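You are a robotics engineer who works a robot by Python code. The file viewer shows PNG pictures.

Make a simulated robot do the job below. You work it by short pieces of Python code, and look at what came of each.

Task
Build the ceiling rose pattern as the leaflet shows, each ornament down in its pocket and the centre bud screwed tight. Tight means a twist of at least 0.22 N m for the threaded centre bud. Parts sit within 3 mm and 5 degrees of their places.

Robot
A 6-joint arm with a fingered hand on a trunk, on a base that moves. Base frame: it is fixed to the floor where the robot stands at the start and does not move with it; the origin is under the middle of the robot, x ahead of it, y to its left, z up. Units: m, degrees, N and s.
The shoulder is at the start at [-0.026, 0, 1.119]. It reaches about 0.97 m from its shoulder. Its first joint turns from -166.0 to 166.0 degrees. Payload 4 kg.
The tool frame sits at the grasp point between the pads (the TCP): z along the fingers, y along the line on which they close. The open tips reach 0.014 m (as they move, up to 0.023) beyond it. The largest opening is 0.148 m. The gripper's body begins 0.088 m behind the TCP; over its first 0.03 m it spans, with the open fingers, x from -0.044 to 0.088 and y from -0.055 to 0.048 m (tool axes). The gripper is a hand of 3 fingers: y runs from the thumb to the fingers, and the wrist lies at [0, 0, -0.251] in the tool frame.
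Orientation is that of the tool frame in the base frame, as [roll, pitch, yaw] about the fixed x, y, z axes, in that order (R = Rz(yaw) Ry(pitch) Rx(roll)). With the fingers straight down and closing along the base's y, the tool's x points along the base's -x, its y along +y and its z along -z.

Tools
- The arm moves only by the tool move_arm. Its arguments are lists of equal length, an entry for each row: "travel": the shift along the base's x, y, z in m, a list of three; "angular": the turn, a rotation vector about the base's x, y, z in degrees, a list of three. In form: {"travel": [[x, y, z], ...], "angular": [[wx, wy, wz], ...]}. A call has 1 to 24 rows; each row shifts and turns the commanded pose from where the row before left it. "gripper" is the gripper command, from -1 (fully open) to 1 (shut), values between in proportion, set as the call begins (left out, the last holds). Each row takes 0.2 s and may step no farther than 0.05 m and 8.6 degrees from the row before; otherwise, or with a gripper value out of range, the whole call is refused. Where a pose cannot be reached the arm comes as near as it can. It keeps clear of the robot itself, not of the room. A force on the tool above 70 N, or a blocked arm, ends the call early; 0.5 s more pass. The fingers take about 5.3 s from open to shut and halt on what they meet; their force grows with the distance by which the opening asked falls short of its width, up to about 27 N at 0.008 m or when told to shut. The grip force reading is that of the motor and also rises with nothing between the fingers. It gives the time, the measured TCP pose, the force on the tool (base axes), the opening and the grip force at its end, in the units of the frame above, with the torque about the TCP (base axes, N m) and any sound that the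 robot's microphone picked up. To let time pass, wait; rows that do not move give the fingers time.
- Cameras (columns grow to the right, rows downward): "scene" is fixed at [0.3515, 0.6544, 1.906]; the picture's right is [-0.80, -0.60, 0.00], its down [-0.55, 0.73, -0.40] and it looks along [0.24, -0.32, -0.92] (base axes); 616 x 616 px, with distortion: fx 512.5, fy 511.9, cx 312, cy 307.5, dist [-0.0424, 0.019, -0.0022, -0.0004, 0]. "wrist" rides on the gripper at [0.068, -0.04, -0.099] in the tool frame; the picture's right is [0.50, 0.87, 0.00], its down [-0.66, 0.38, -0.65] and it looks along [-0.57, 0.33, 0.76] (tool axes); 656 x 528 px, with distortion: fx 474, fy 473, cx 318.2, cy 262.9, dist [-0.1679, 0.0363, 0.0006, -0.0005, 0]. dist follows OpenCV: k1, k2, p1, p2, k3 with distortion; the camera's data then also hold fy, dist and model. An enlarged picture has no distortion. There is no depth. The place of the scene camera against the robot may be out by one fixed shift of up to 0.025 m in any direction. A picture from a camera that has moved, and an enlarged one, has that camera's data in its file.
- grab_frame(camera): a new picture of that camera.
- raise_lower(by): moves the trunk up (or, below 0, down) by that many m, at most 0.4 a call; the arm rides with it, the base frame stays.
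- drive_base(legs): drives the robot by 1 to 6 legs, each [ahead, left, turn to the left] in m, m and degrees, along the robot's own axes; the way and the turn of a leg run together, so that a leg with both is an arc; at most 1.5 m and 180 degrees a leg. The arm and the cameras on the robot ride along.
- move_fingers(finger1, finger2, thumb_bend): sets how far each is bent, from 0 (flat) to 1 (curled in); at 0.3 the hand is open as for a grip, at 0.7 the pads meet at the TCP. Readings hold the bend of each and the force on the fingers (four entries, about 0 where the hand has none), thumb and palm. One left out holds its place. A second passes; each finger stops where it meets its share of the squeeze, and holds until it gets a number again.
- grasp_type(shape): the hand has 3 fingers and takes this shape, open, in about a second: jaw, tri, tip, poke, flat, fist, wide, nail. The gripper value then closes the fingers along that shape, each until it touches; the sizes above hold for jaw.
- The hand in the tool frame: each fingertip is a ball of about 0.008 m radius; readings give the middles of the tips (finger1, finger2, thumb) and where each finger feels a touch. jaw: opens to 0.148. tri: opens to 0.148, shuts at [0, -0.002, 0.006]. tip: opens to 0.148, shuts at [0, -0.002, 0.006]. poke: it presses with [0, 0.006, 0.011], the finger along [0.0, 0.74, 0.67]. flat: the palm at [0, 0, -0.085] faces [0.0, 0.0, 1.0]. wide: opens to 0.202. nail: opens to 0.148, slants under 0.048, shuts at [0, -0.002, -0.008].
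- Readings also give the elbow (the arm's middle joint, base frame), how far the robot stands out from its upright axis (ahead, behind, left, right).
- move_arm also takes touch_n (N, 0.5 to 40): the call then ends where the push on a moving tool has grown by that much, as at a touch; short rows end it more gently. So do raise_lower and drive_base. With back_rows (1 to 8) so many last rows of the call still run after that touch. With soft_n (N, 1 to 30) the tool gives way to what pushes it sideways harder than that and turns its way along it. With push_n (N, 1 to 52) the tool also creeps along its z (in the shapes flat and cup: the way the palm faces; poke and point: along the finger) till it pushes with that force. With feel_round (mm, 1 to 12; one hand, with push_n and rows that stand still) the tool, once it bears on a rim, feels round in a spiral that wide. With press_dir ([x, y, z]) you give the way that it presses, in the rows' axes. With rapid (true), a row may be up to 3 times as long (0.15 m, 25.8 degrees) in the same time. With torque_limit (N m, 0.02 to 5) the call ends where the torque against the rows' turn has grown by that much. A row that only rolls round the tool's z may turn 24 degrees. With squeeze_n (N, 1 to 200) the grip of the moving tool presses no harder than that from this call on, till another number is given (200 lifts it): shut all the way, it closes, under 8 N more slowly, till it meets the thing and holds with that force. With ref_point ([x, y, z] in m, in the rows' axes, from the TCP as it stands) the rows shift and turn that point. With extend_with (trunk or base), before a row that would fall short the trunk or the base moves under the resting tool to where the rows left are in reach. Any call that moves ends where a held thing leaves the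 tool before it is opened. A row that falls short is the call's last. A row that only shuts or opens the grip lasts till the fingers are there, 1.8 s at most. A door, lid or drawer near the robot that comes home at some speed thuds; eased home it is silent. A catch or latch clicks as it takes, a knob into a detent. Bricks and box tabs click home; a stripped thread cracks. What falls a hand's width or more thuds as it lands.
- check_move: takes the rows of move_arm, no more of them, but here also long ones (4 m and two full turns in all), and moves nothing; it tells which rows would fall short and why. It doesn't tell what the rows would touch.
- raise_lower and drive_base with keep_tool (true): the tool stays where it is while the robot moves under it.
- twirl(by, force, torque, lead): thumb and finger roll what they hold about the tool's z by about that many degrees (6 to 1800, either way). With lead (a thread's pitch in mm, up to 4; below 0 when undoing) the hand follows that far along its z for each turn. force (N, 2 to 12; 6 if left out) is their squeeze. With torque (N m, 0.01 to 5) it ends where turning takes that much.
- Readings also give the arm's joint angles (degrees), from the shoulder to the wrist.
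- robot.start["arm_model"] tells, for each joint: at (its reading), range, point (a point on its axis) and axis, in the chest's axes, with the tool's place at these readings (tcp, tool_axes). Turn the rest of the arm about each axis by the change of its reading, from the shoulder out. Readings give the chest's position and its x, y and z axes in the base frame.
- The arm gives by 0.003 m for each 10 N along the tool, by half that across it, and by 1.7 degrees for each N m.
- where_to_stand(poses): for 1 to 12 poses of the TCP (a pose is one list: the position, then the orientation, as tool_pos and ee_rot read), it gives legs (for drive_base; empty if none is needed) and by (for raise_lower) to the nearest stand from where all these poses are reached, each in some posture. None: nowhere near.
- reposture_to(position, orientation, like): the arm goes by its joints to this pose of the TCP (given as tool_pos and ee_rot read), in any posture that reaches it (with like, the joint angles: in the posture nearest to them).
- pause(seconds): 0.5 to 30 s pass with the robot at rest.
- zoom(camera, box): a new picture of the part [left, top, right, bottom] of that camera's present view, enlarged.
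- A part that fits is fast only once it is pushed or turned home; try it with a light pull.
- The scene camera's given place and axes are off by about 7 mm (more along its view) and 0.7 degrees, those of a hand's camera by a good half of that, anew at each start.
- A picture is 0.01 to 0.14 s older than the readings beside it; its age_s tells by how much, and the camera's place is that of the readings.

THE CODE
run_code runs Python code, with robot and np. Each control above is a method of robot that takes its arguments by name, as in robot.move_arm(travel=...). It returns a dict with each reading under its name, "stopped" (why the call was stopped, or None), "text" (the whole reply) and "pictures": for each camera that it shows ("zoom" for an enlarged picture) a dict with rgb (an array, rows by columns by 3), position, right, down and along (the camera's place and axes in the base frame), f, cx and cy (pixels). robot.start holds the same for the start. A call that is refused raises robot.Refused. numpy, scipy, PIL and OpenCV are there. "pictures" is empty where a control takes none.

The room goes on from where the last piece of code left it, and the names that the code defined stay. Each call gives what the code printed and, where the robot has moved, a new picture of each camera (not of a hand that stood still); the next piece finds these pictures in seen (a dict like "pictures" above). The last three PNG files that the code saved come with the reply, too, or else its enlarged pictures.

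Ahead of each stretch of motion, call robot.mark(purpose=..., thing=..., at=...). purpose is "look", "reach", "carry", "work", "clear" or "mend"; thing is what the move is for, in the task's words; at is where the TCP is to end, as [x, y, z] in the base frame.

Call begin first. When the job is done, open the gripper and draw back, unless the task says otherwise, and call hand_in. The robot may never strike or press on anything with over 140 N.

Request:
begin()

```text
The code runs in /workdir/runs/start0.
clock: 0.0
tool_pos: [0.3366, -0.074, 1.0983]
ee_rot: [-180.0, 0.0, -180.0]
wrist_force: [-0.6, -0.1, -0.1]
torque: [-0.01, 0.01, 0.01]
gripper_width: 0.148
gripper_force: 0.0
shape: jaw
bend: [0.3, 0.3, 0.3]
finger forces: [0.0, 0.0, 0.0, 0.1, 0.0, 0.1]
fingertips: [[0.0706, 0.041, 0.0056], [-0.0717, 0.042, 0.0063], [0.0007, -0.082, 0.0057]]
joint angles: [12.6, -5.3, 0.0, 118.0, 2.0, 59.5, -103.5]
elbow: [0.0276, -0.0021, 1.4913]
trunk travel left (down, up): [-0.269, 0.047]
robot x, y, heading: [-0.0018, 0.0039, 0.1]
stands out: [0.42, 0.282, 0.349, 0.26]
chest position: [-0.056, 0.0, 1.1236]
chest axes: [[0.9904, 0.0, -0.138], [0.0, 1.0, 0.0], [0.138, 0.0, 0.9904]]
at 0 s; pictures: scene, wrist
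```

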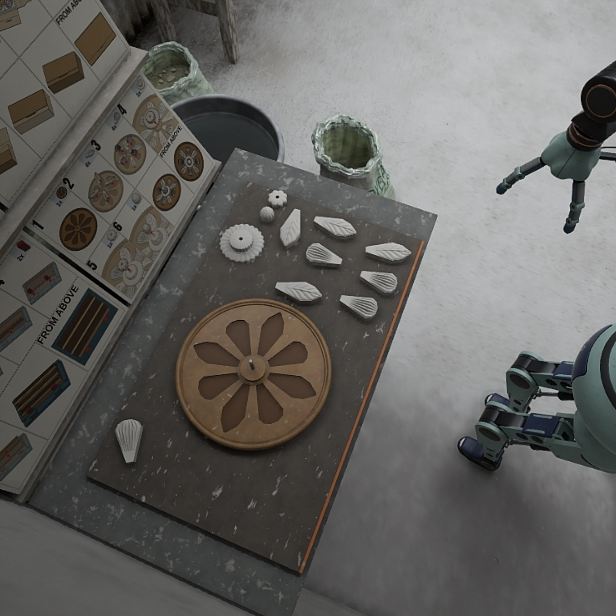

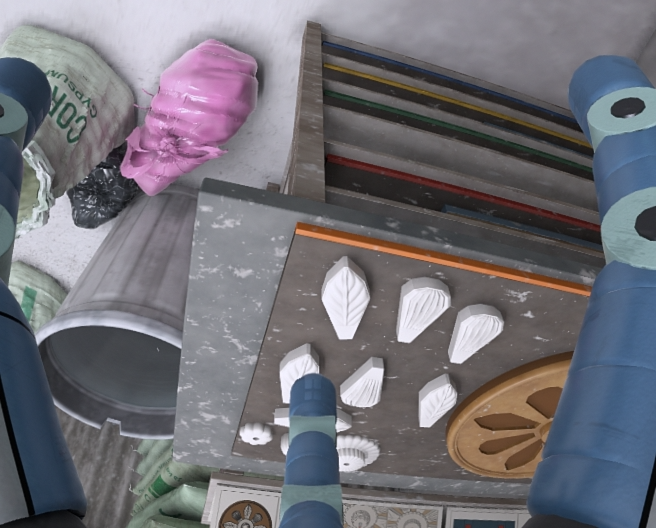

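```python
from PIL import Image
import json
print({k:(v if k not in('pictures','text') else None) for k,v in robot.start.items()})
for k,p in robot.start['pictures'].items():
    print(k,{a:b for a,b in p.items() if a!='rgb'})
def Z(cam,box,name):
    r=robot.zoom(camera=cam,box=box)
    p=r['pictures']['zoom']
    Image.fromarray(p['rgb']).save(name)
    print(name,p['rgb'].shape,{a:b for a,b in p.items() if a!='rgb'})
    return p
a=Z('scene',[20,80,240,300],'a.png')
b=Z('scene',[205,150,425,370],'b.png')
c=Z('scene',[165,285,345,465],'c.png')
```

```text
{'stopped': None, 'text': None, 'clock': 0.0, 'tool_pos': [0.3366, -0.074, 1.0983], 'ee_rot': [-180.0, 0.0, -180.0], 'wrist_force': [-0.6, -0.1, -0.1], 'torque': [-0.01, 0.01, 0.01], 'gripper_width': 0.148, 'gripper_force': 0.0, 'shape': 'jaw', 'bend': [0.3, 0.3, 0.3], 'finger forces': [0.0, 0.0, 0.0, 0.1, 0.0, 0.1], 'fingertips': [[0.0706, 0.041, 0.0056], [-0.0717, 0.042, 0.0063], [0.0007, -0.082, 0.0057]], 'joint angles': [12.6, -5.3, 0.0, 118.0, 2.0, 59.5, -103.5], 'elbow': [0.0276, -0.0021, 1.4913], 'trunk travel left (down, up)': [-0.269, 0.047], 'robot x, y, heading': [-0.0018, 0.0039, 0.1], 'stands out': [0.42, 0.282, 0.349, 0.26], 'chest position': [-0.056, 0.0, 1.1236], 'chest axes': [[0.9904, 0.0, -0.138], [0.0, 1.0, 0.0], [0.138, 0.0, 0.9904]], 'pictures': None, 'arm_model': {'at': [12.64, -5.3, 0.0, 118.05, 2.01, 59.52, -103.54], 'range': [[-164.0, 164.0], [-84.0, 118.0], [0.0, 0.0], [2.0, 147.0], [-164.0, 164.0], [-115.0, 115.0], [-172.0, 172.0]], 'point': [[0.03, 0.0, -0.1675], [0.03, 0.0, 0.0], [0.0199, 0.0023, 0.1118], [0.0332, -0.0007, 0.3763], [0.147, -0.0262, 0.3686], [0.3585, -0.0736, 0.2778], [0.3682, -0.0737, 0.2084]], 'axis': [[0.0, 0.0, -1.0], [0.2188, 0.9758, 0.0], [0.0, 0.0, 0.0], [0.2188, 0.9758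, 0.0], [0.8999, -0.2017, -0.3866], [0.2318, 0.9722, 0.0323], [0.1381, 0.0, -0.9904]], 'slides': [False, False, False, False, False, False, False], 'tcp': [0.3931, -0.0737, 0.0295], 'tool_axes': [[-0.9904, 0.0, -0.1381], [0.0, 1.0, 0.0], [0.1381, 0.0, -0.9904]]}}
scene {'position': array([0.3515, 0.6544, 1.906 ]), 'right': array([-0.8022, -0.597 ,  0.    ]), 'down': array([-0.5464,  0.7342, -0.403 ]), 'along': array([ 0.2406, -0.3233, -0.9152]), 'f': 512.5, 'cx': 312.0, 'cy': 307.5, 'fy': 511.9, 'dist': array([-0.0424,  0.019 , -0.0022, -0.0004,  0.    ]), 'model': 'radial', 'age_s': 0.065}
wrist {'position': array([ 0.2679, -0.1132,  1.1976]), 'right': array([-5.018e-01,  8.650e-01,  6.000e-04]), 'down': array([0.6544, 0.3791, 0.6543]), 'along': array([ 0.5657,  0.3288, -0.7563]), 'f': 474.0, 'cx': 318.2, 'cy': 262.9, 'fy': 473.0, 'dist': array([-0.1679,  0.0363,  0.0006, -0.0005,  0.    ]), 'model': 'radial', 'age_s': 0.033}
a.png (616, 616, 3) {'position': array([0.3515, 0.6544, 1.906 ]), 'right': array([-0.8022, -0.597 ,  0.    ]), 'down': array([-0.5464,  0.7342, -0.403 ]), 'along': array([ 0.2406, -0.3233, -0.9152]), 'f': 1408.3, 'cx': 813.9, 'cy': 634.5, 'age_s': 0.065}
b.png (616, 616, 3) {'position': array([0.3515, 0.6544, 1.906 ]), 'right': array([-0.8022, -0.597 ,  0.    ]), 'down': array([-0.5464,  0.7342, -0.403 ]), 'along': array([ 0.2406, -0.3233, -0.9152]), 'f': 1427.9, 'cx': 299.4, 'cy': 440.7, 'age_s': 0.065}
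c.png (616, 616, 3) {'position': array([0.3515, 0.6544, 1.906 ]), 'right': array([-0.8022, -0.597 ,  0.    ]), 'down': array([-0.5464,  0.7342, -0.403 ]), 'along': array([ 0.2406, -0.3233, -0.9152]), 'f': 1738.1, 'cx': 503.0, 'cy': 76.2, 'age_s': 0.065}
at 0 s; pictures: a.png, b.png, c.png
```

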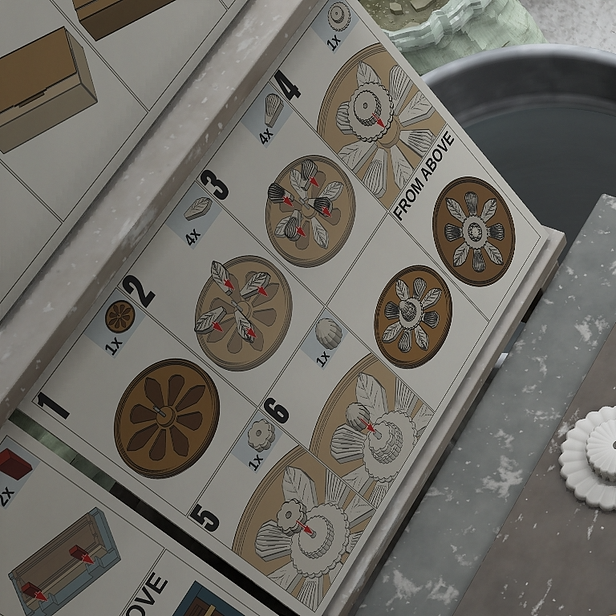

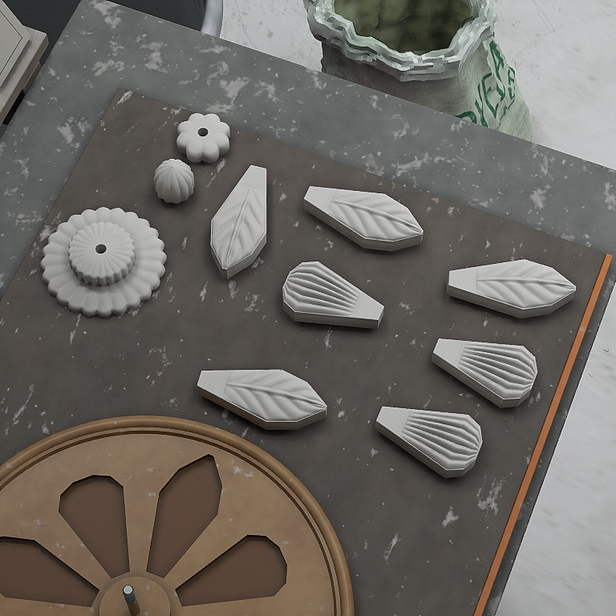

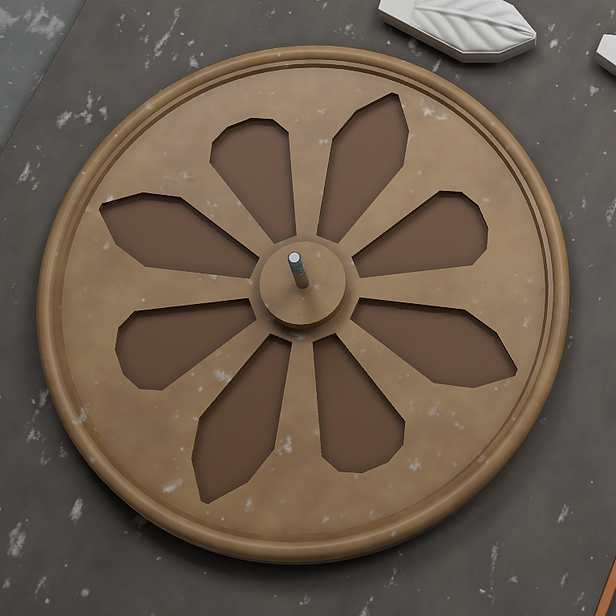

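```python
a=Z('scene',[40,140,150,250],'a.png')
b=Z('scene',[100,80,210,190],'b.png')
c=Z('scene',[80,180,200,300],'c.png')
```

```text
a.png (616, 616, 3) {'position': array([0.3515, 0.6544, 1.906 ]), 'right': array([-0.8022, -0.597 ,  0.    ]), 'down': array([-0.5464,  0.7342, -0.403 ]), 'along': array([ 0.2406, -0.3233, -0.9152]), 'f': 2804.0, 'cx': 1505.4, 'cy': 928.7, 'age_s': 0.065}
b.png (616, 616, 3) {'position': array([0.3515, 0.6544, 1.906 ]), 'right': array([-0.8022, -0.597 ,  0.    ]), 'down': array([-0.5464,  0.7342, -0.403 ]), 'along': array([ 0.2406, -0.3233, -0.9152]), 'f': 2818.6, 'cx': 1178.1, 'cy': 1264.1, 'age_s': 0.065}
c.png (616, 616, 3) {'position': array([0.3515, 0.6544, 1.906 ]), 'right': array([-0.8022, -0.597 ,  0.    ]), 'down': array([-0.5464,  0.7342, -0.403 ]), 'along': array([ 0.2406, -0.3233, -0.9152]), 'f': 2592.3, 'cx': 1183.3, 'cy': 651.4, 'age_s': 0.065}
at 0 s; pictures: a.png, b.png, c.png
```

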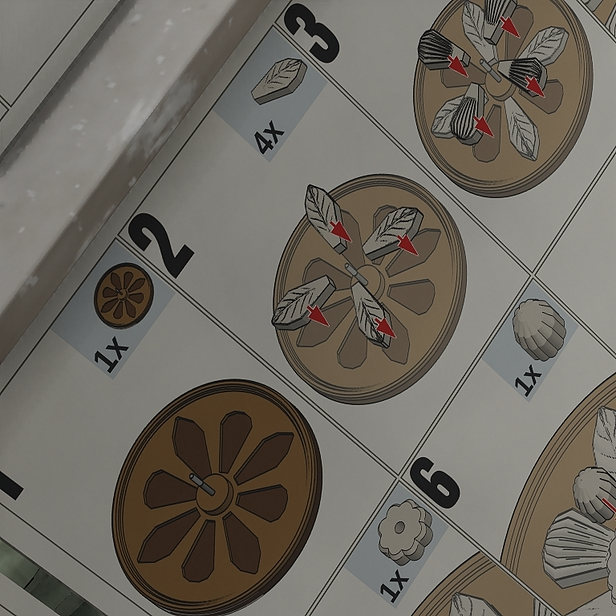

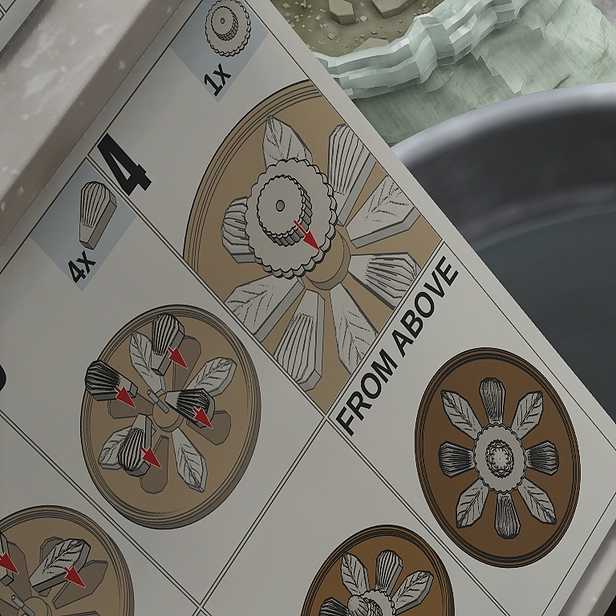

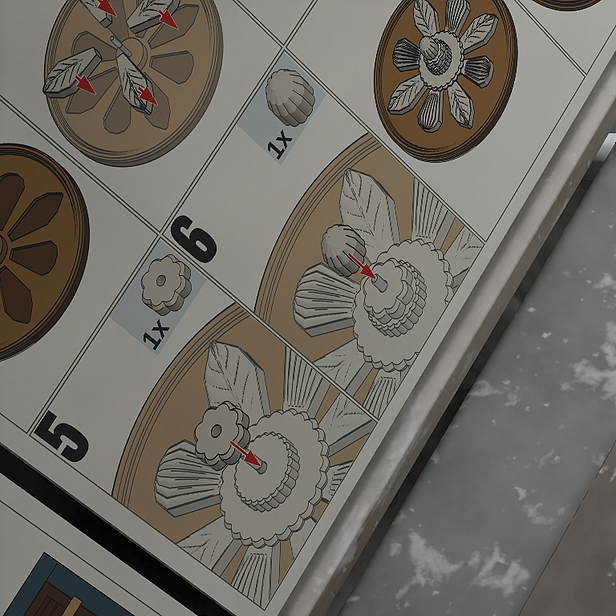

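```python
W0=robot.start['pictures']['wrist']; S0=robot.start['pictures']['scene']
w1=Z('wrist',[270,210,520,440],'a.png')
w2=Z('wrist',[410,330,600,500],'b.png')
s1=Z('scene',[320,225,430,335],'c.png')
```

```text
a.png (527, 656, 3) {'position': array([ 0.2679, -0.1132,  1.1976]), 'right': array([-5.018e-01,  8.650e-01,  6.000e-04]), 'down': array([0.6544, 0.3791, 0.6543]), 'along': array([ 0.5657,  0.3288, -0.7563]), 'f': 1029.6, 'cx': 149.4, 'cy': 119.3, 'age_s': 0.033}
b.png (527, 656, 3) {'position': array([ 0.2679, -0.1132,  1.1976]), 'right': array([-5.018e-01,  8.650e-01,  6.000e-04]), 'down': array([0.6544, 0.3791, 0.6543]), 'along': array([ 0.5657,  0.3288, -0.7563]), 'f': 1264.1, 'cx': -216.4, 'cy': -181.1, 'age_s': 0.033}
c.png (616, 616, 3) {'position': array([0.3515, 0.6544, 1.906 ]), 'right': array([-0.8022, -0.597 ,  0.    ]), 'down': array([-0.5464,  0.7342, -0.403 ]), 'along': array([ 0.2406, -0.3233, -0.9152]), 'f': 2859.2, 'cx': -44.6, 'cy': 461.6, 'age_s': 0.065}
at 0 s; pictures: a.png, b.png, c.png
```

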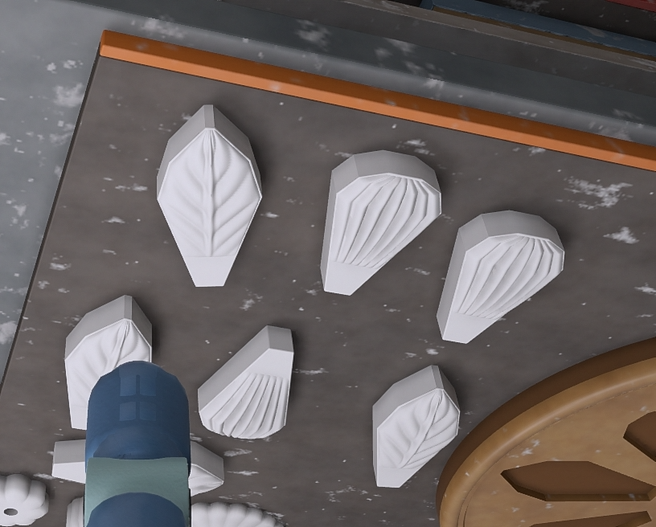

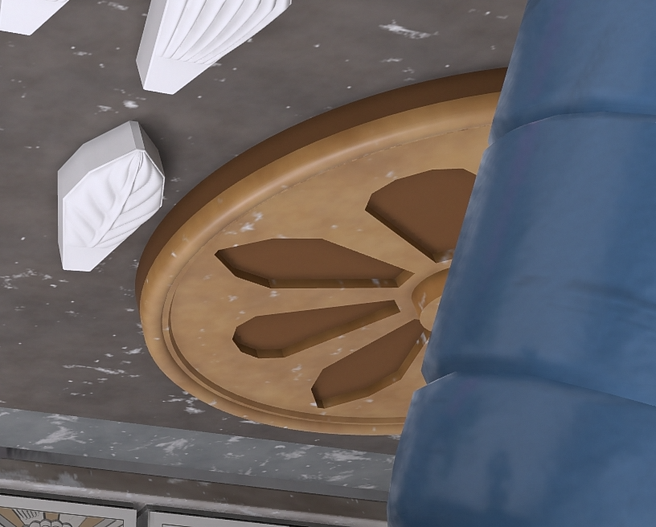

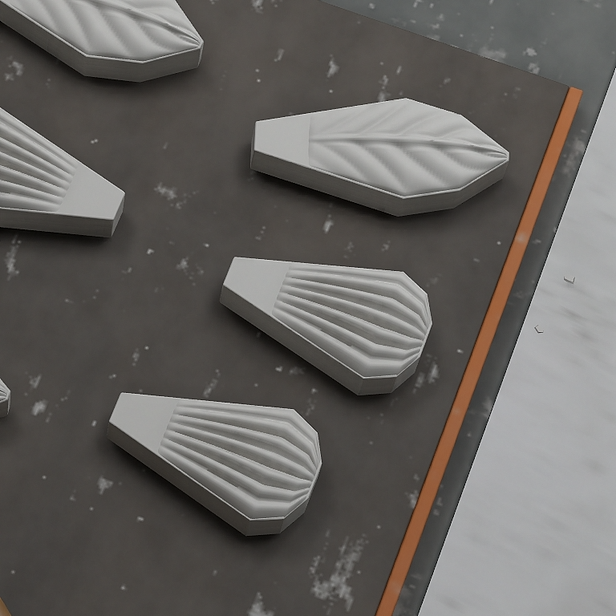

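```python
import cv2
from scipy.spatial.transform import Rotation as Rot
from scipy.optimize import least_squares
np.set_printoptions(precision=4,suppress=True,linewidth=160)
def Rcam(p):
    R=np.array([p['right'],p['down'],p['along']],float).T
    u,s,vt=np.linalg.svd(R); return u@vt
def Kc(p): return np.array([[p['f'],0,p['cx']],[0,p.get('fy',p['f']),p['cy']],[0,0,1.]])
def Dc(p): return np.array(p['dist'],float) if p.get('dist') is not None else np.zeros(5)
def ray(p,uv):
    n=cv2.undistortPointsIter(np.array([[uv]],float),Kc(p),Dc(p),None,None,(3,50,1e-9))[0,0]
    d=Rcam(p)@np.array([n[0],n[1],1]); return np.array(p['position'],float),d/np.linalg.norm(d)
def onz(p,uv,z):
    o,d=ray(p,uv); return o+d*(z-o[2])/d[2]
def proj(p,X):
    X=np.atleast_2d(np.array(X,float)); Xc=(X-np.array(p['position']))@Rcam(p)
    return cv2.projectPoints(Xc,np.zeros(3),np.zeros(3),Kc(p),Dc(p))[0][:,0]
def tri(*obs):
    A=np.zeros((3,3));b=np.zeros(3);rs=[]
    for p,uv in obs:
        o,d=ray(p,uv);M=np.eye(3)-np.outer(d,d);A+=M;b+=M@o;rs.append((o,M))
    X=np.linalg.solve(A,b)
    return X,[round(float(np.linalg.norm(M@(X-o))),4) for o,M in rs]
pairs={'leafA tip top':((509,156),(209,128)),'leafA base L':((256,121),(194,286)),'leafA base R':((253,150),(223,286)),
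'leafA wide1':((406,98),(157,200)),'leafA wide2':((402,197),(261,200)),
'sh1 b1':((235,257),(324,292)),'sh1 b2':((222,285),(351,295)),'sh2 b1':((121,393),(442,341)),'sh2 b2':((109,422),(466,343)),
'orange':((582,91),(103,31))}
for k,(a,b) in pairs.items(): print(k,*tri((s1,a),(w1,b)))
```

```text
leafA tip top [0.5124 0.049  0.8745] [0.0101, 0.0101]
leafA base L [0.6055 0.0983 0.8731] [0.011, 0.011]
leafA base R [0.5984 0.1105 0.8733] [0.0112, 0.0112]
leafA wide1 [0.5617 0.0518 0.8739] [0.0106, 0.0106]
leafA wide2 [0.537 0.092 0.875] [0.0103, 0.0103]
sh1 b1 [0.576  0.1555 0.8741] [0.0108, 0.0108]
sh1 b2 [0.5726 0.169  0.8734] [0.0114, 0.0114]
sh2 b1 [0.5777 0.2322 0.8736] [0.0109, 0.0109]
sh2 b2 [0.5739 0.2451 0.8728] [0.0112, 0.0112]
orange [ 0.5065 -0.0077  0.8531] [0.012, 0.012]
at 0 s; pictures: none, as the robot has not moved
```

```python
SZ={}
boxes={'L1':[355,220,425,290],'L2':[300,192,370,262],'L3':[256,195,326,265],'L4':[263,257,333,327],
'S1':[344,246,414,316],'S2':[324,271,394,341],'S3':[289,220,359,290],'S4':[94,405,164,475],
'R':[207,208,277,278],'F':[245,180,305,240],'P1':[240,295,340,395],'P2':[170,295,270,395],'P3':[170,355,270,455],'P4':[240,355,340,455],'PC':[222,338,282,398]}
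for k,bx in boxes.items():
    SZ[k]=robot.zoom(camera='scene',box=bx)['pictures']['zoom']
def mont(ims,name,cols=2):
    rows=[np.hstack(ims[i:i+cols]) for i in range(0,len(ims),cols)]
    Image.fromarray(np.vstack(rows)).save(name)
mont([SZ[k]['rgb'] for k in ['L1','L2','L3','L4']],'a.png')
mont([SZ[k]['rgb'] for k in ['S1','S2','S3','S4']],'b.png')
mont([SZ[k]['rgb'] for k in ['P2','P1','P3','P4']],'c.png')
for k,uv in {'plate':(253,369),'S4':(129,440),'L1':(388,252),'R':(241,240),'F':(277,198),'bud':(267,214),'tc1':(437,215),'tc2':(236,148),'tc3':(293,612),'tc4':(26,504)}.items(): print(k,onz(S0,uv,0.865))
```

```text
plate [0.6402 0.475  0.865 ]
S4 [0.7458 0.7397 0.865 ]
L1 [0.5674 0.0672 0.865 ]
R [0.8634 0.247  0.865 ]
F [0.8694 0.1023 0.865 ]
bud [0.8598 0.1534 0.865 ]
tc1 [ 0.5285 -0.0901  0.865 ]
tc2 [1.0513 0.0427 0.865 ]
tc3 [0.2977 0.7832 0.865 ]
tc4 [0.8191 0.9484 0.865 ]
at 0 s; pictures: a.png, b.png, c.png
```

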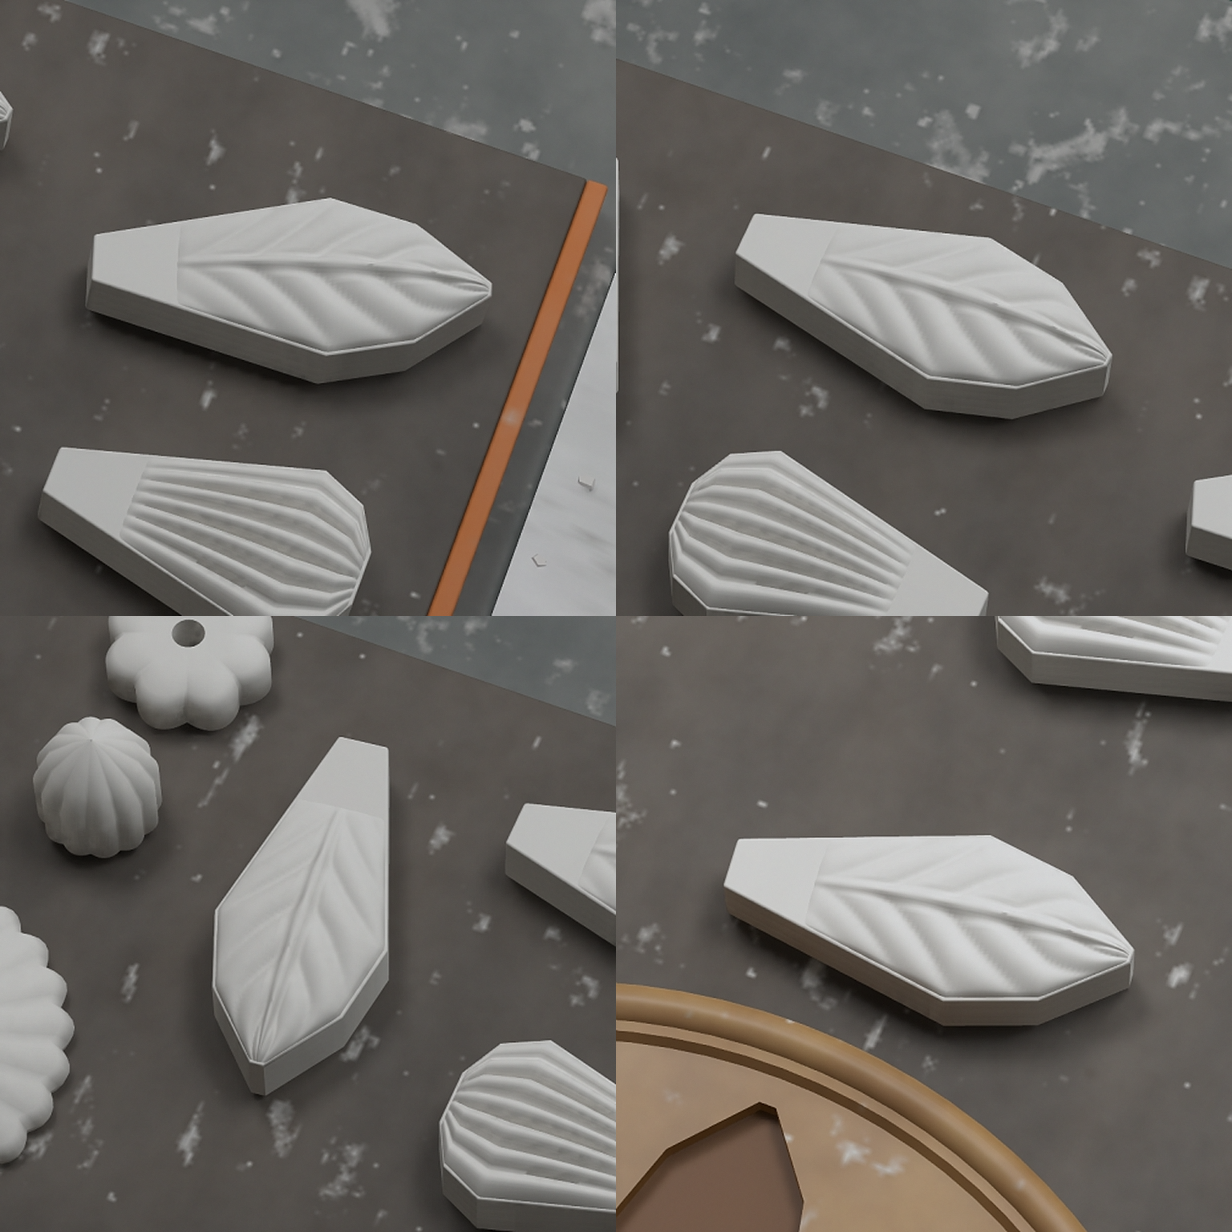

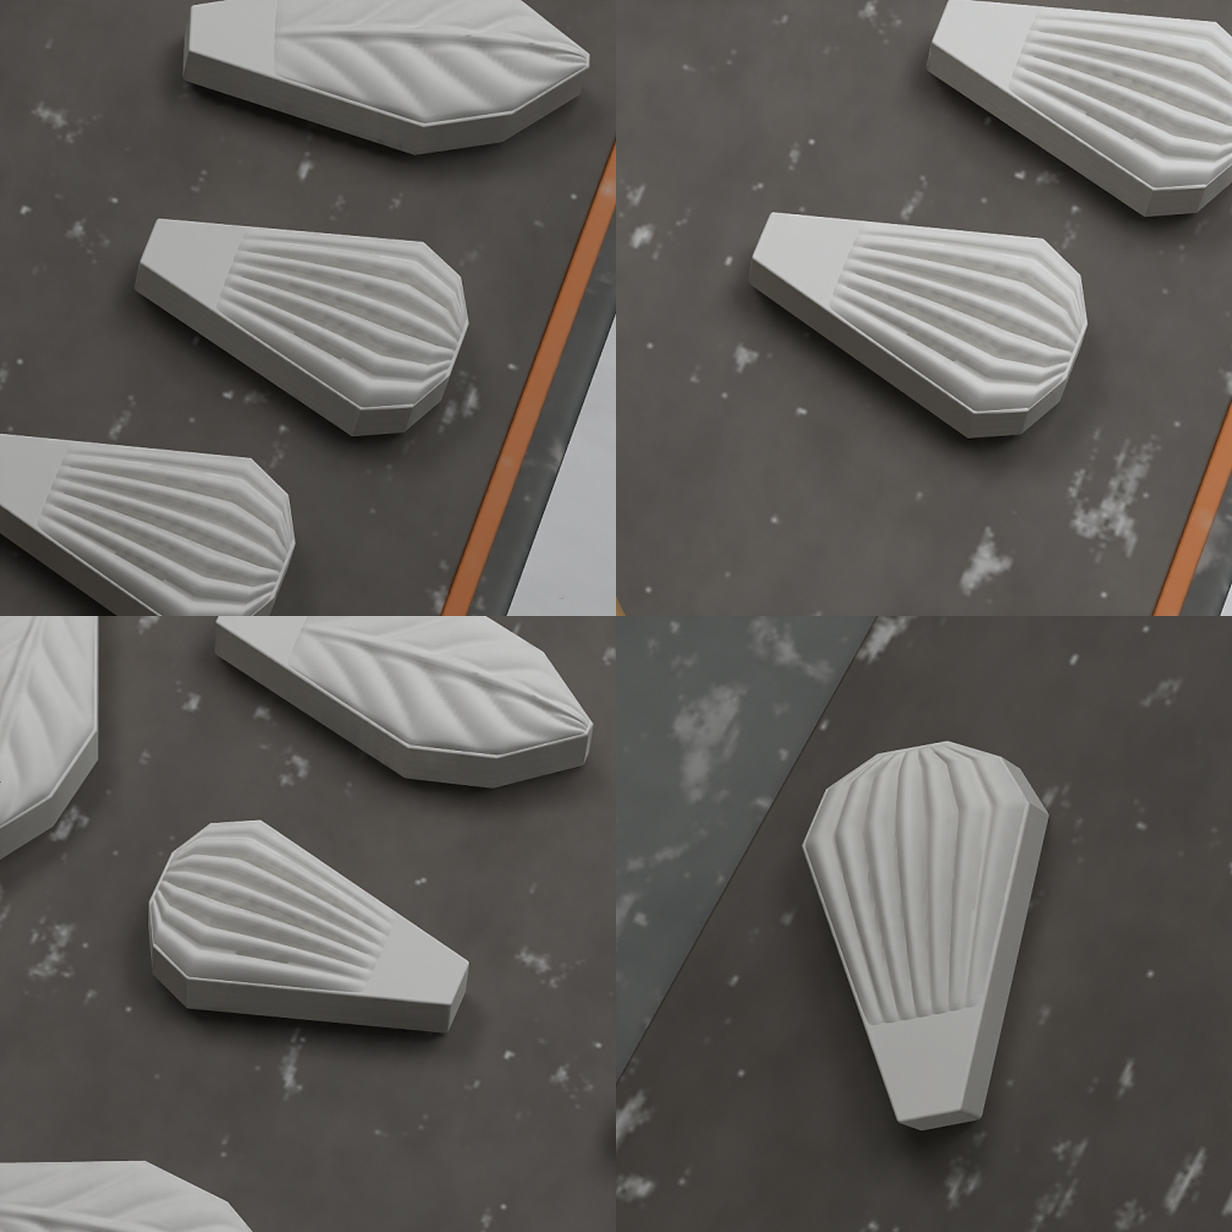

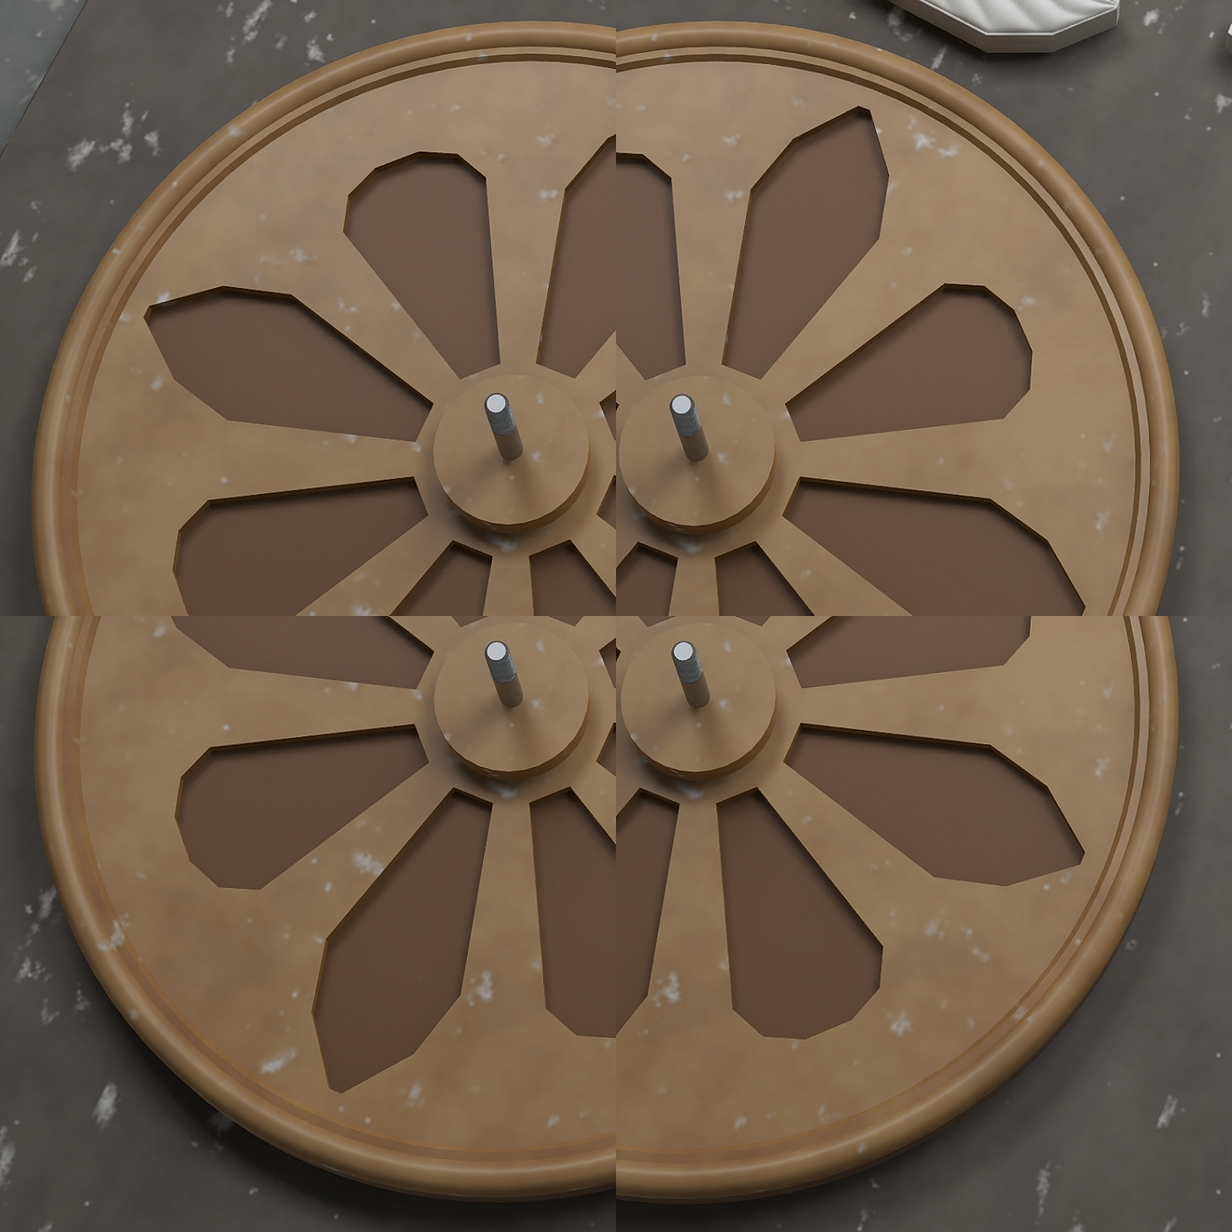

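```python
off=[(0,0),(616,0),(0,616),(616,616)]
clk={'L1':[(96,235),(92,279),(331,198),(327,353),(417,224),(416,341),(491,283),(491,295)],
'L2':[(755,214),(736,254),(990,238),(925,376),(1063,282),(1017,386),(1111,355),(1107,366)],
'L3':[(388,748),(340,738),(388,949),(216,910),(341,1017),(213,988),(263,1065),(249,1062)],
'L4':[(739,840),(724,884),(991,835),(944,998),(1073,876),(1037,999),(1133,950),(1130,963)],
'S1':[(158,219),(139,262),(424,242),(359,409),(461,277),(415,405),(468,324),(452,367)],
'S2':[(772,213),(751,257),(1044,239),(973,412),(1081,275),(1029,409),(1087,324),(1068,369)],
'S3':[(450,1003),(468,962),(187,978),(261,821),(153,945),(211,824),(151,902),(171,859)],
'S4':[(897,1119),(963,1109),(803,846),(1029,805),(826,789),(996,760),(876,754),(937,744)]}
for k in clk: clk[k]=np.array(clk[k],float)-off[int(k[1])-1]
def shape_of(P):
    m=(P[0::2]+P[1::2])/2
    ax=m[3]-m[0]; ax/=np.linalg.norm(ax); nv=np.array([-ax[1],ax[0]])
    return m[0],np.degrees(np.arctan2(ax[1],ax[0])),(m-m[0])@ax*1000,(P[0::2]-P[1::2])@nv*500
for k in clk:
    P=np.array([onz(SZ[k],uv,0.873)[:2] for uv in clk[k]])
    print(k,*shape_of(P))
pk={'PLa':('P1',1,[(722,364),(761,379),(751,189),(879,239),(791,140),(889,177),(859,106),(871,110)]),
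'PSa':('P1',1,[(785,404),(801,441),(944,283),(1003,418),(985,286),(1030,389),(1017,311),(1033,351)]),
'PSb':('P2',0,[(461,379),(500,363),(344,232),(486,177),(348,193),(459,154),(377,163),(419,151)]),
'PLb':('P2',0,[(416,441),(433,404),(227,420),(293,294),(174,381),(224,286),(143,317),(149,306)]),
'PLc':('P3',2,[(493,803),(454,787),(461,995),(326,940),(414,1054),(313,1013),(341,1093),(329,1088)]),
'PSc':('P3',2,[(429,762),(415,724),(260,889),(211,747),(219,887),(182,777),(187,858),(175,817)]),
'PLd':('P4',3,[(801,723),(784,762),(991,744),(934,877),(1048,785),(1005,886),(1085,853),(1080,864)]),
'PSd':('P4',3,[(757,787),(716,803),(883,946),(733,1009),(880,989),(763,1037),(849,1022),(806,1039)])}
for k,(im,o,pts) in pk.items():
    P=np.array([onz(SZ[im],np.array(uv)-off[o],0.870)[:2] for uv in pts])
    print(k,*shape_of(P))
mont([SZ[k]['rgb'] for k in ['R','F','PC','PC']],'a.png')
poses=[[0.746,0.74,0.88],[0.87,0.10,0.88],[0.863,0.247,0.88],[0.567,0.067,0.88],[0.64,0.475,0.98],[0.56,0.45,0.88]]
print(robot.where_to_stand(poses=[p+[180,0,180] for p in poses])['text'])
print(robot.where_to_stand(poses=[p+[180,0,180] for p in poses[1:]])['text'])
b=Z('scene',[416,290,616,490],'b.png')
c=Z('scene',[476,100,616,240],'c.png')
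```

```text
L1 [0.6114 0.0963] -148.66938046765014 [  0.      62.0806  85.1366 104.7451] [ 6.7436 23.5894 17.7683  1.8198]
L2 [0.7565 0.0994] -165.74845507105854 [  0.      61.7058  85.3033 105.3675] [ 6.9367 23.7224 17.6764  1.8197]
L3 [0.8055 0.1033] 111.5032619369705 [  0.      61.9279  85.5639 105.0484] [ 6.7973 24.0186 17.7376  1.9204]
L4 [0.7208 0.2932] -157.99411744796632 [  0.      62.3887  85.4078 105.4965] [ 6.5041 23.6931 17.8578  1.8579]
S1 [0.5845 0.1552] -164.4040584654007 [ 0.     66.0874 78.5355 84.1734] [ 6.8107 25.8155 19.5801  6.6014]
S2 [0.5862 0.2325] -164.75974149987545 [ 0.     66.2323 78.5187 84.1488] [ 6.7259 25.6763 19.7185  6.6909]
S3 [0.638  0.1572] 15.20716535256636 [ 0.     66.0541 77.9984 83.5947] [ 6.5678 25.6154 19.8194  7.0145]
S4 [0.7116 0.7688] -41.40117434675067 [ 0.     65.744  77.8475 84.0389] [ 7.3779 25.9756 19.6157  7.0516]
PLa [0.6455 0.4433] -75.4400461410891 [  0.      62.952   85.6679 106.947 ] [ 7.3717 24.7776 19.0178  2.3037]
PSa [0.6198 0.447 ] -120.71005916796453 [ 0.     66.9432 79.6226 86.1397] [ 7.2538 26.7696 20.4574  7.8522]
PSb [0.6663 0.4591] -30.66628239864358 [ 0.     67.3526 80.1382 86.9049] [ 7.2269 26.7113 20.717   7.6819]
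PLb [0.6699 0.485 ] 14.587480533315519 [  0.      63.1433  86.714  107.5852] [ 7.1093 24.955  18.8886  2.2076]
PLc [0.6282 0.5092] 104.5628430900445 [  0.      63.4394  86.8924 107.1484] [ 7.3389 24.8076 18.3909  2.1785]
PSc [0.6541 0.5056] 59.16199810099042 [ 0.     67.1737 79.623  86.3002] [ 7.282  26.7229 20.5991  7.5577]
PLd [0.6038 0.4679] -165.5006093547451 [  0.      63.0824  86.4611 106.9346] [ 7.3806 24.8835 18.8169  2.0631]
PSd [0.6076 0.4936] 149.37060800143053 [ 0.     67.3576 80.0424 86.1691] [ 7.3899 26.6653 20.6367  7.5295]
legs: None
by: None
legs: None
by: None
b.png (616, 616, 3) {'position': array([0.3515, 0.6544, 1.906 ]), 'right': array([-0.8022, -0.597 ,  0.    ]), 'down': array([-0.5464,  0.7342, -0.403 ]), 'along': array([ 0.2406, -0.3233, -0.9152]), 'f': 1534.7, 'cx': -311.9, 'cy': 54.4, 'age_s': 0.065}
c.png (616, 616, 3) {'position': array([0.3515, 0.6544, 1.906 ]), 'right': array([-0.8022, -0.597 ,  0.    ]), 'down': array([-0.5464,  0.7342, -0.403 ]), 'along': array([ 0.2406, -0.3233, -0.9152]), 'f': 2188.2, 'cx': -703.5, 'cy': 901.8, 'age_s': 0.065}
at 0 s; pictures: scene, wrist, a.png, b.png, c.png
```

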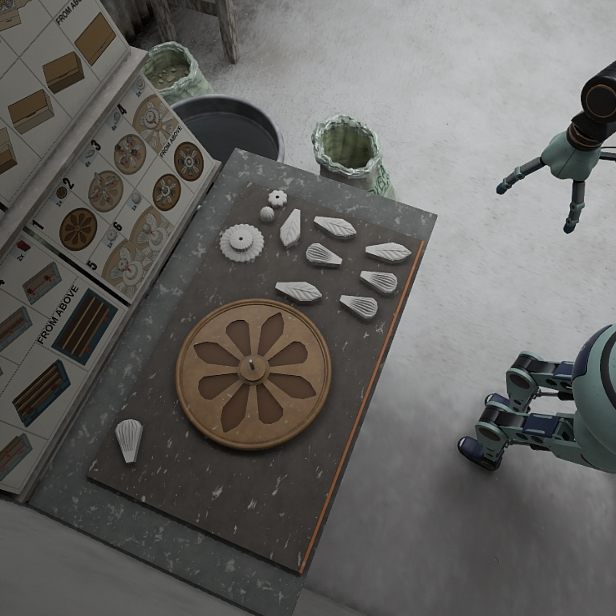

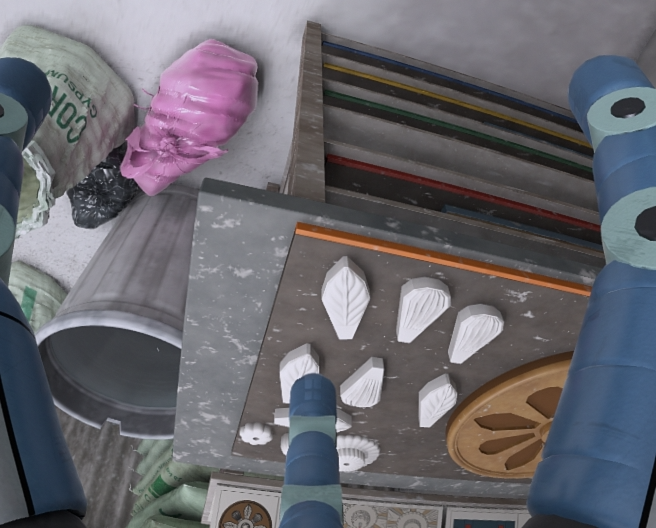

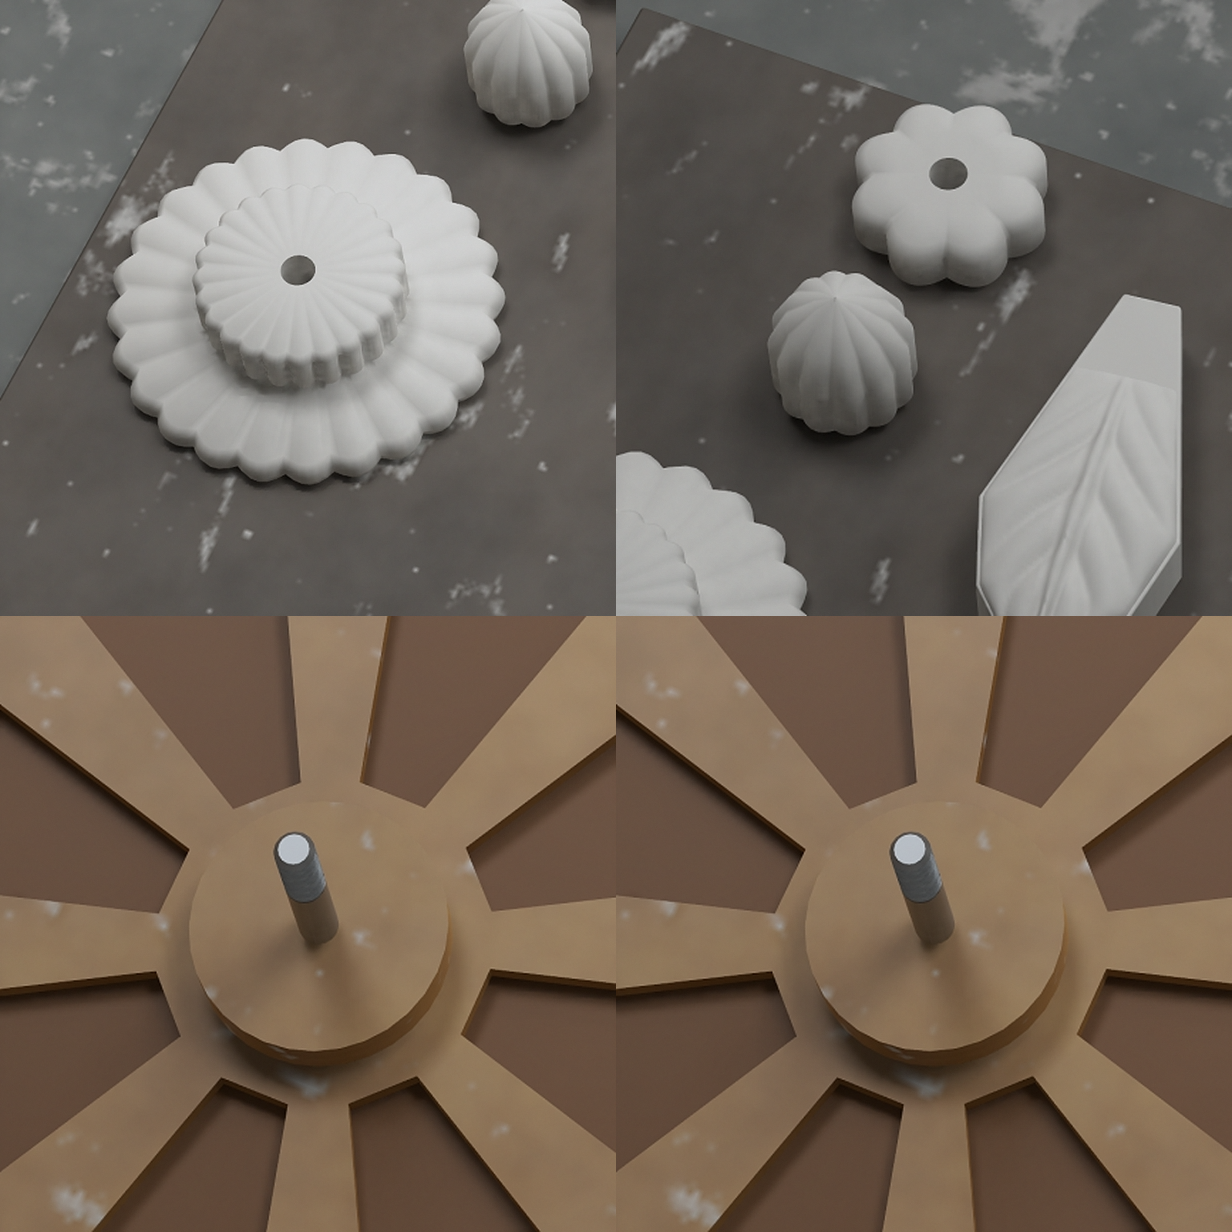

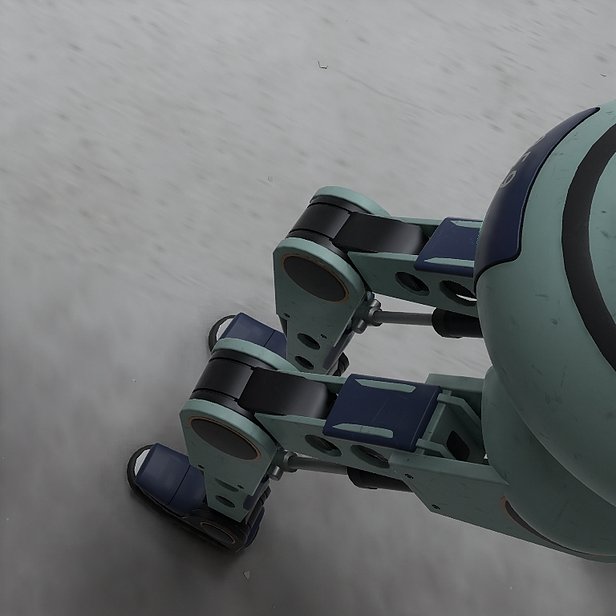

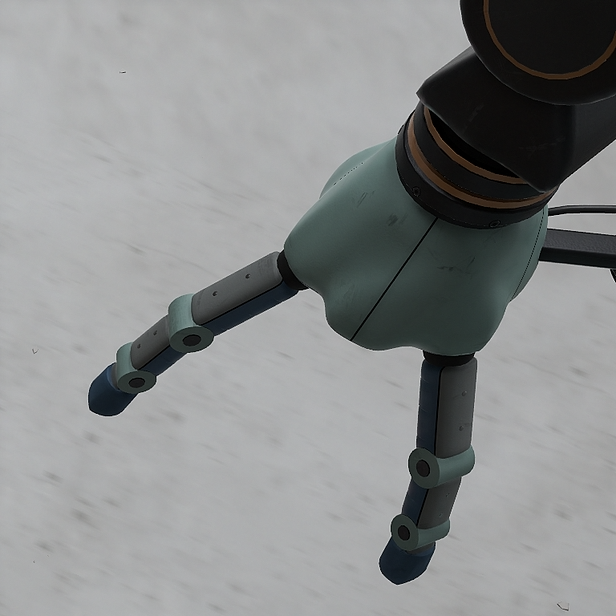

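```python
for p in poses+[[0.64,0.475,0.88]]:
    r=robot.where_to_stand(poses=[p+[180,0,180]]); print(p,r['legs'],r['by'])
for idx in [(1,4),(2,4),(3,4),(0,4),(1,3),(1,2,3),(3,4,5),(2,3,5)]:
    r=robot.where_to_stand(poses=[poses[i]+[180,0,180] for i in idx]); print(idx,r['legs'],r['by'])
print(robot.check_move(travel=[[0.2,0.074,-0.22]]+[[0.02,0,0]]*16,angular=[[0,0,0]]*17)['text'])
for k,uv,z in [('toeL',(459,444),0.03),('toeR',(484,402),0.03),('kneeL',(476,424),0.38),('belly',(573,383),0.9)]: print(k,onz(S0,uv,z))
```

```text
[0.746, 0.74, 0.88] [[1.2, 0.75, 0.0], [0.0, 0.0, -30.0]] -0.2
[0.87, 0.1, 0.88] [[0.225, 0.0, 0.0]] 0.0
[0.863, 0.247, 0.88] [[1.2, 0.75, 0.0], [0.0, 0.0, -30.0]] -0.2
[0.567, 0.067, 0.88] [[0.075, 0.0, 0.0]] 0.0
[0.64, 0.475, 0.98] [[0.15, 0.225, 0.0]] 0.0
[0.56, 0.45, 0.88] [[0.15, 0.075, 0.0]] 0.0
[0.64, 0.475, 0.88] [[0.15, 0.225, 0.0]] 0.0
(1, 4) [[0.225, 0.0, 0.0]] 0.0
(2, 4) [[1.2, 0.75, 0.0], [0.0, 0.0, -30.0]] -0.2
(3, 4) [[0.15, 0.225, 0.0]] 0.0
(0, 4) [[1.2, 0.75, 0.0], [0.0, 0.0, -30.0]] -0.2
(1, 3) [[0.225, 0.0, 0.0]] 0.0
(1, 2, 3) None None
(3, 4, 5) [[0.15, 0.225, 0.0]] 0.0
(2, 3, 5) None None
would fall short: row 10, 11, 12, 13, 14, 15, 16, 17 (row 10: the arm is stretched; short by 0.021 m and 0.0 degrees; no clear posture reaches the last pose from here; it does with the base 0.3 m ahead and 0.0 to the left; with extend_with the robot looks for a place from which the rows are in reach)
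fingertips at the last pose, as now bent (base frame): [[0.787, 0.041, 0.872], [0.929, 0.041, 0.872], [0.858, -0.082, 0.872]]
toeL [0.098  0.1076 0.03  ]
toeR [ 0.1008 -0.0814  0.03  ]
kneeL [0.1341 0.1286 0.38  ]
belly [0.0888 0.1172 0.9   ]
at 0 s; pictures: scene, wrist
```

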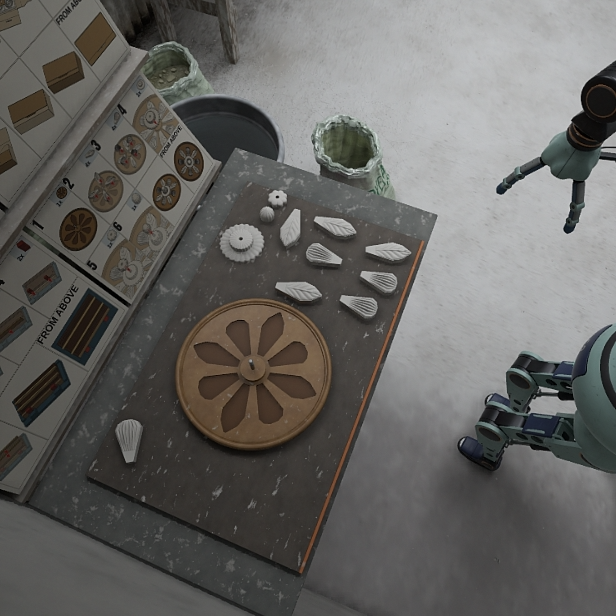

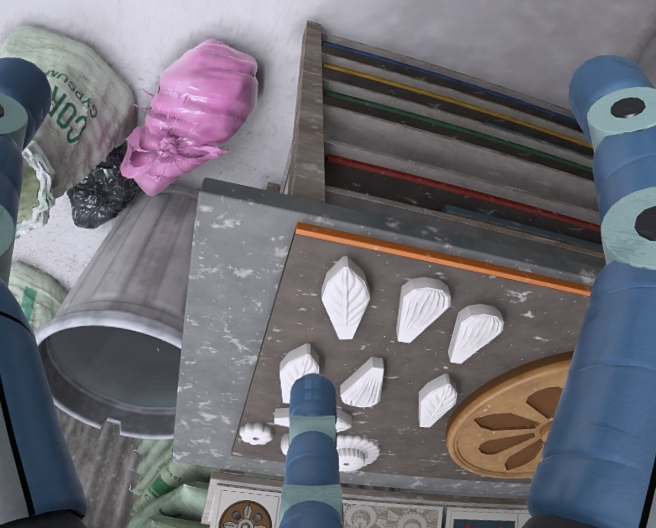

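```python
n_=np.array([np.cos(np.radians(14.6)),np.sin(np.radians(14.6)),0]); t_=np.array([-n_[1],n_[0],0])
for k,uv,z in [('foot',(307,21),0),('foot2',(322,24),0),('top corner',(200,190),0.845),('edge',(600,268),0.845),('edge low',(204,178),0.815),('low shelf',(570,110),0.05),('orange',(297,222),0.853)]:
    X=onz(W0,uv,z); print(k,X,X@n_,X@t_)
for k,uv,z in [('corner',(437,215),0.845),('edge',(293,612),0.845),('orange',(424,241),0.853),('F',(277,198),0.865),('bud',(267,214),0.865),('R',(241,240),0.875),('S4',(128,432),0.87)]:
    X=onz(S0,uv,z); print(k,X,X@n_,X@t_)
a=Z('wrist',[170,0,620,300],'a.png')
b=Z('scene',[536,300,616,480],'b.png')
print(robot.check_move(travel=[[0.2,0.074,-0.22]]+[[0.13,0,0]]+[[0.004,0,0]]*14,angular=[[0,0,0]]*16)['text'])
```

```text
foot [ 0.5136 -0.0005  0.    ] 0.49688153571304233 -0.12998644400836212
foot2 [0.5018 0.0341 0.    ] 0.4942013952257101 -0.09346638764042604
top corner [ 0.5103 -0.0924  0.845 ] 0.4704807977558417 -0.21806084669051867
edge [0.3879 0.3021 0.845 ] 0.451555230040898 0.1945702244142916
edge low [ 0.5166 -0.0922  0.815 ] 0.4766269977491448 -0.2194482141571428
low shelf [0.3286 0.693  0.05  ] 0.4926867313926936 0.5877388724674968
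orange [ 0.4932 -0.0042  0.853 ] 0.47620760864553197 -0.1283774820244089
corner [ 0.5319 -0.1044  0.845 ] 0.488427824803204 -0.23510479031378864
edge [0.2966 0.7856 0.845 ] 0.4850879907978555 0.6855061769005927
orange [ 0.5174 -0.0163  0.853 ] 0.4965701180446934 -0.14622602012372277
F [0.8694 0.1023 0.865 ] 0.8670800563348938 -0.12014255282527658
bud [0.8598 0.1534 0.865 ] 0.8707101854293584 -0.06824882691273694
R [0.8585 0.2509 0.875 ] 0.8939870127413635 0.026425322052877277
S4 [0.7567 0.7291 0.87  ] 0.9160946824776462 0.5148062684061865
a.png (527, 656, 3) {'position': array([ 0.2679, -0.1132,  1.1976]), 'right': array([-0.5018,  0.865 ,  0.0006]), 'down': array([0.6544, 0.3791, 0.6543]), 'along': array([ 0.5657,  0.3288, -0.7563]), 'f': 615.1, 'cx': 206.9, 'cy': 413.9, 'age_s': 0.033}
b.png (616, 616, 3) {'position': array([0.3515, 0.6544, 1.906 ]), 'right': array([-0.8022, -0.597 ,  0.    ]), 'down': array([-0.5464,  0.7342, -0.403 ]), 'along': array([ 0.2406, -0.3233, -0.9152]), 'f': 1717.6, 'cx': -459.8, 'cy': 24.5, 'age_s': 0.065}
would fall short: row 11, 12, 13, 14, 15, 16 (row 11: the arm is stretched; short by 0.006 m and 0.0 degrees; no clear posture reaches the last pose from here; it does with the base 0.1 m ahead and 0.0 to the left; it does with the tool turned by [21.0, -21.0, 0.0] degrees about the base axes; with extend_with the robot looks for a place from which the rows are in reach)
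fingertips at the last pose, as now bent (base frame): [[0.653, 0.041, 0.872], [0.795, 0.041, 0.872], [0.724, -0.082, 0.872]]
at 0 s; pictures: scene, wrist, a.png, b.png
```

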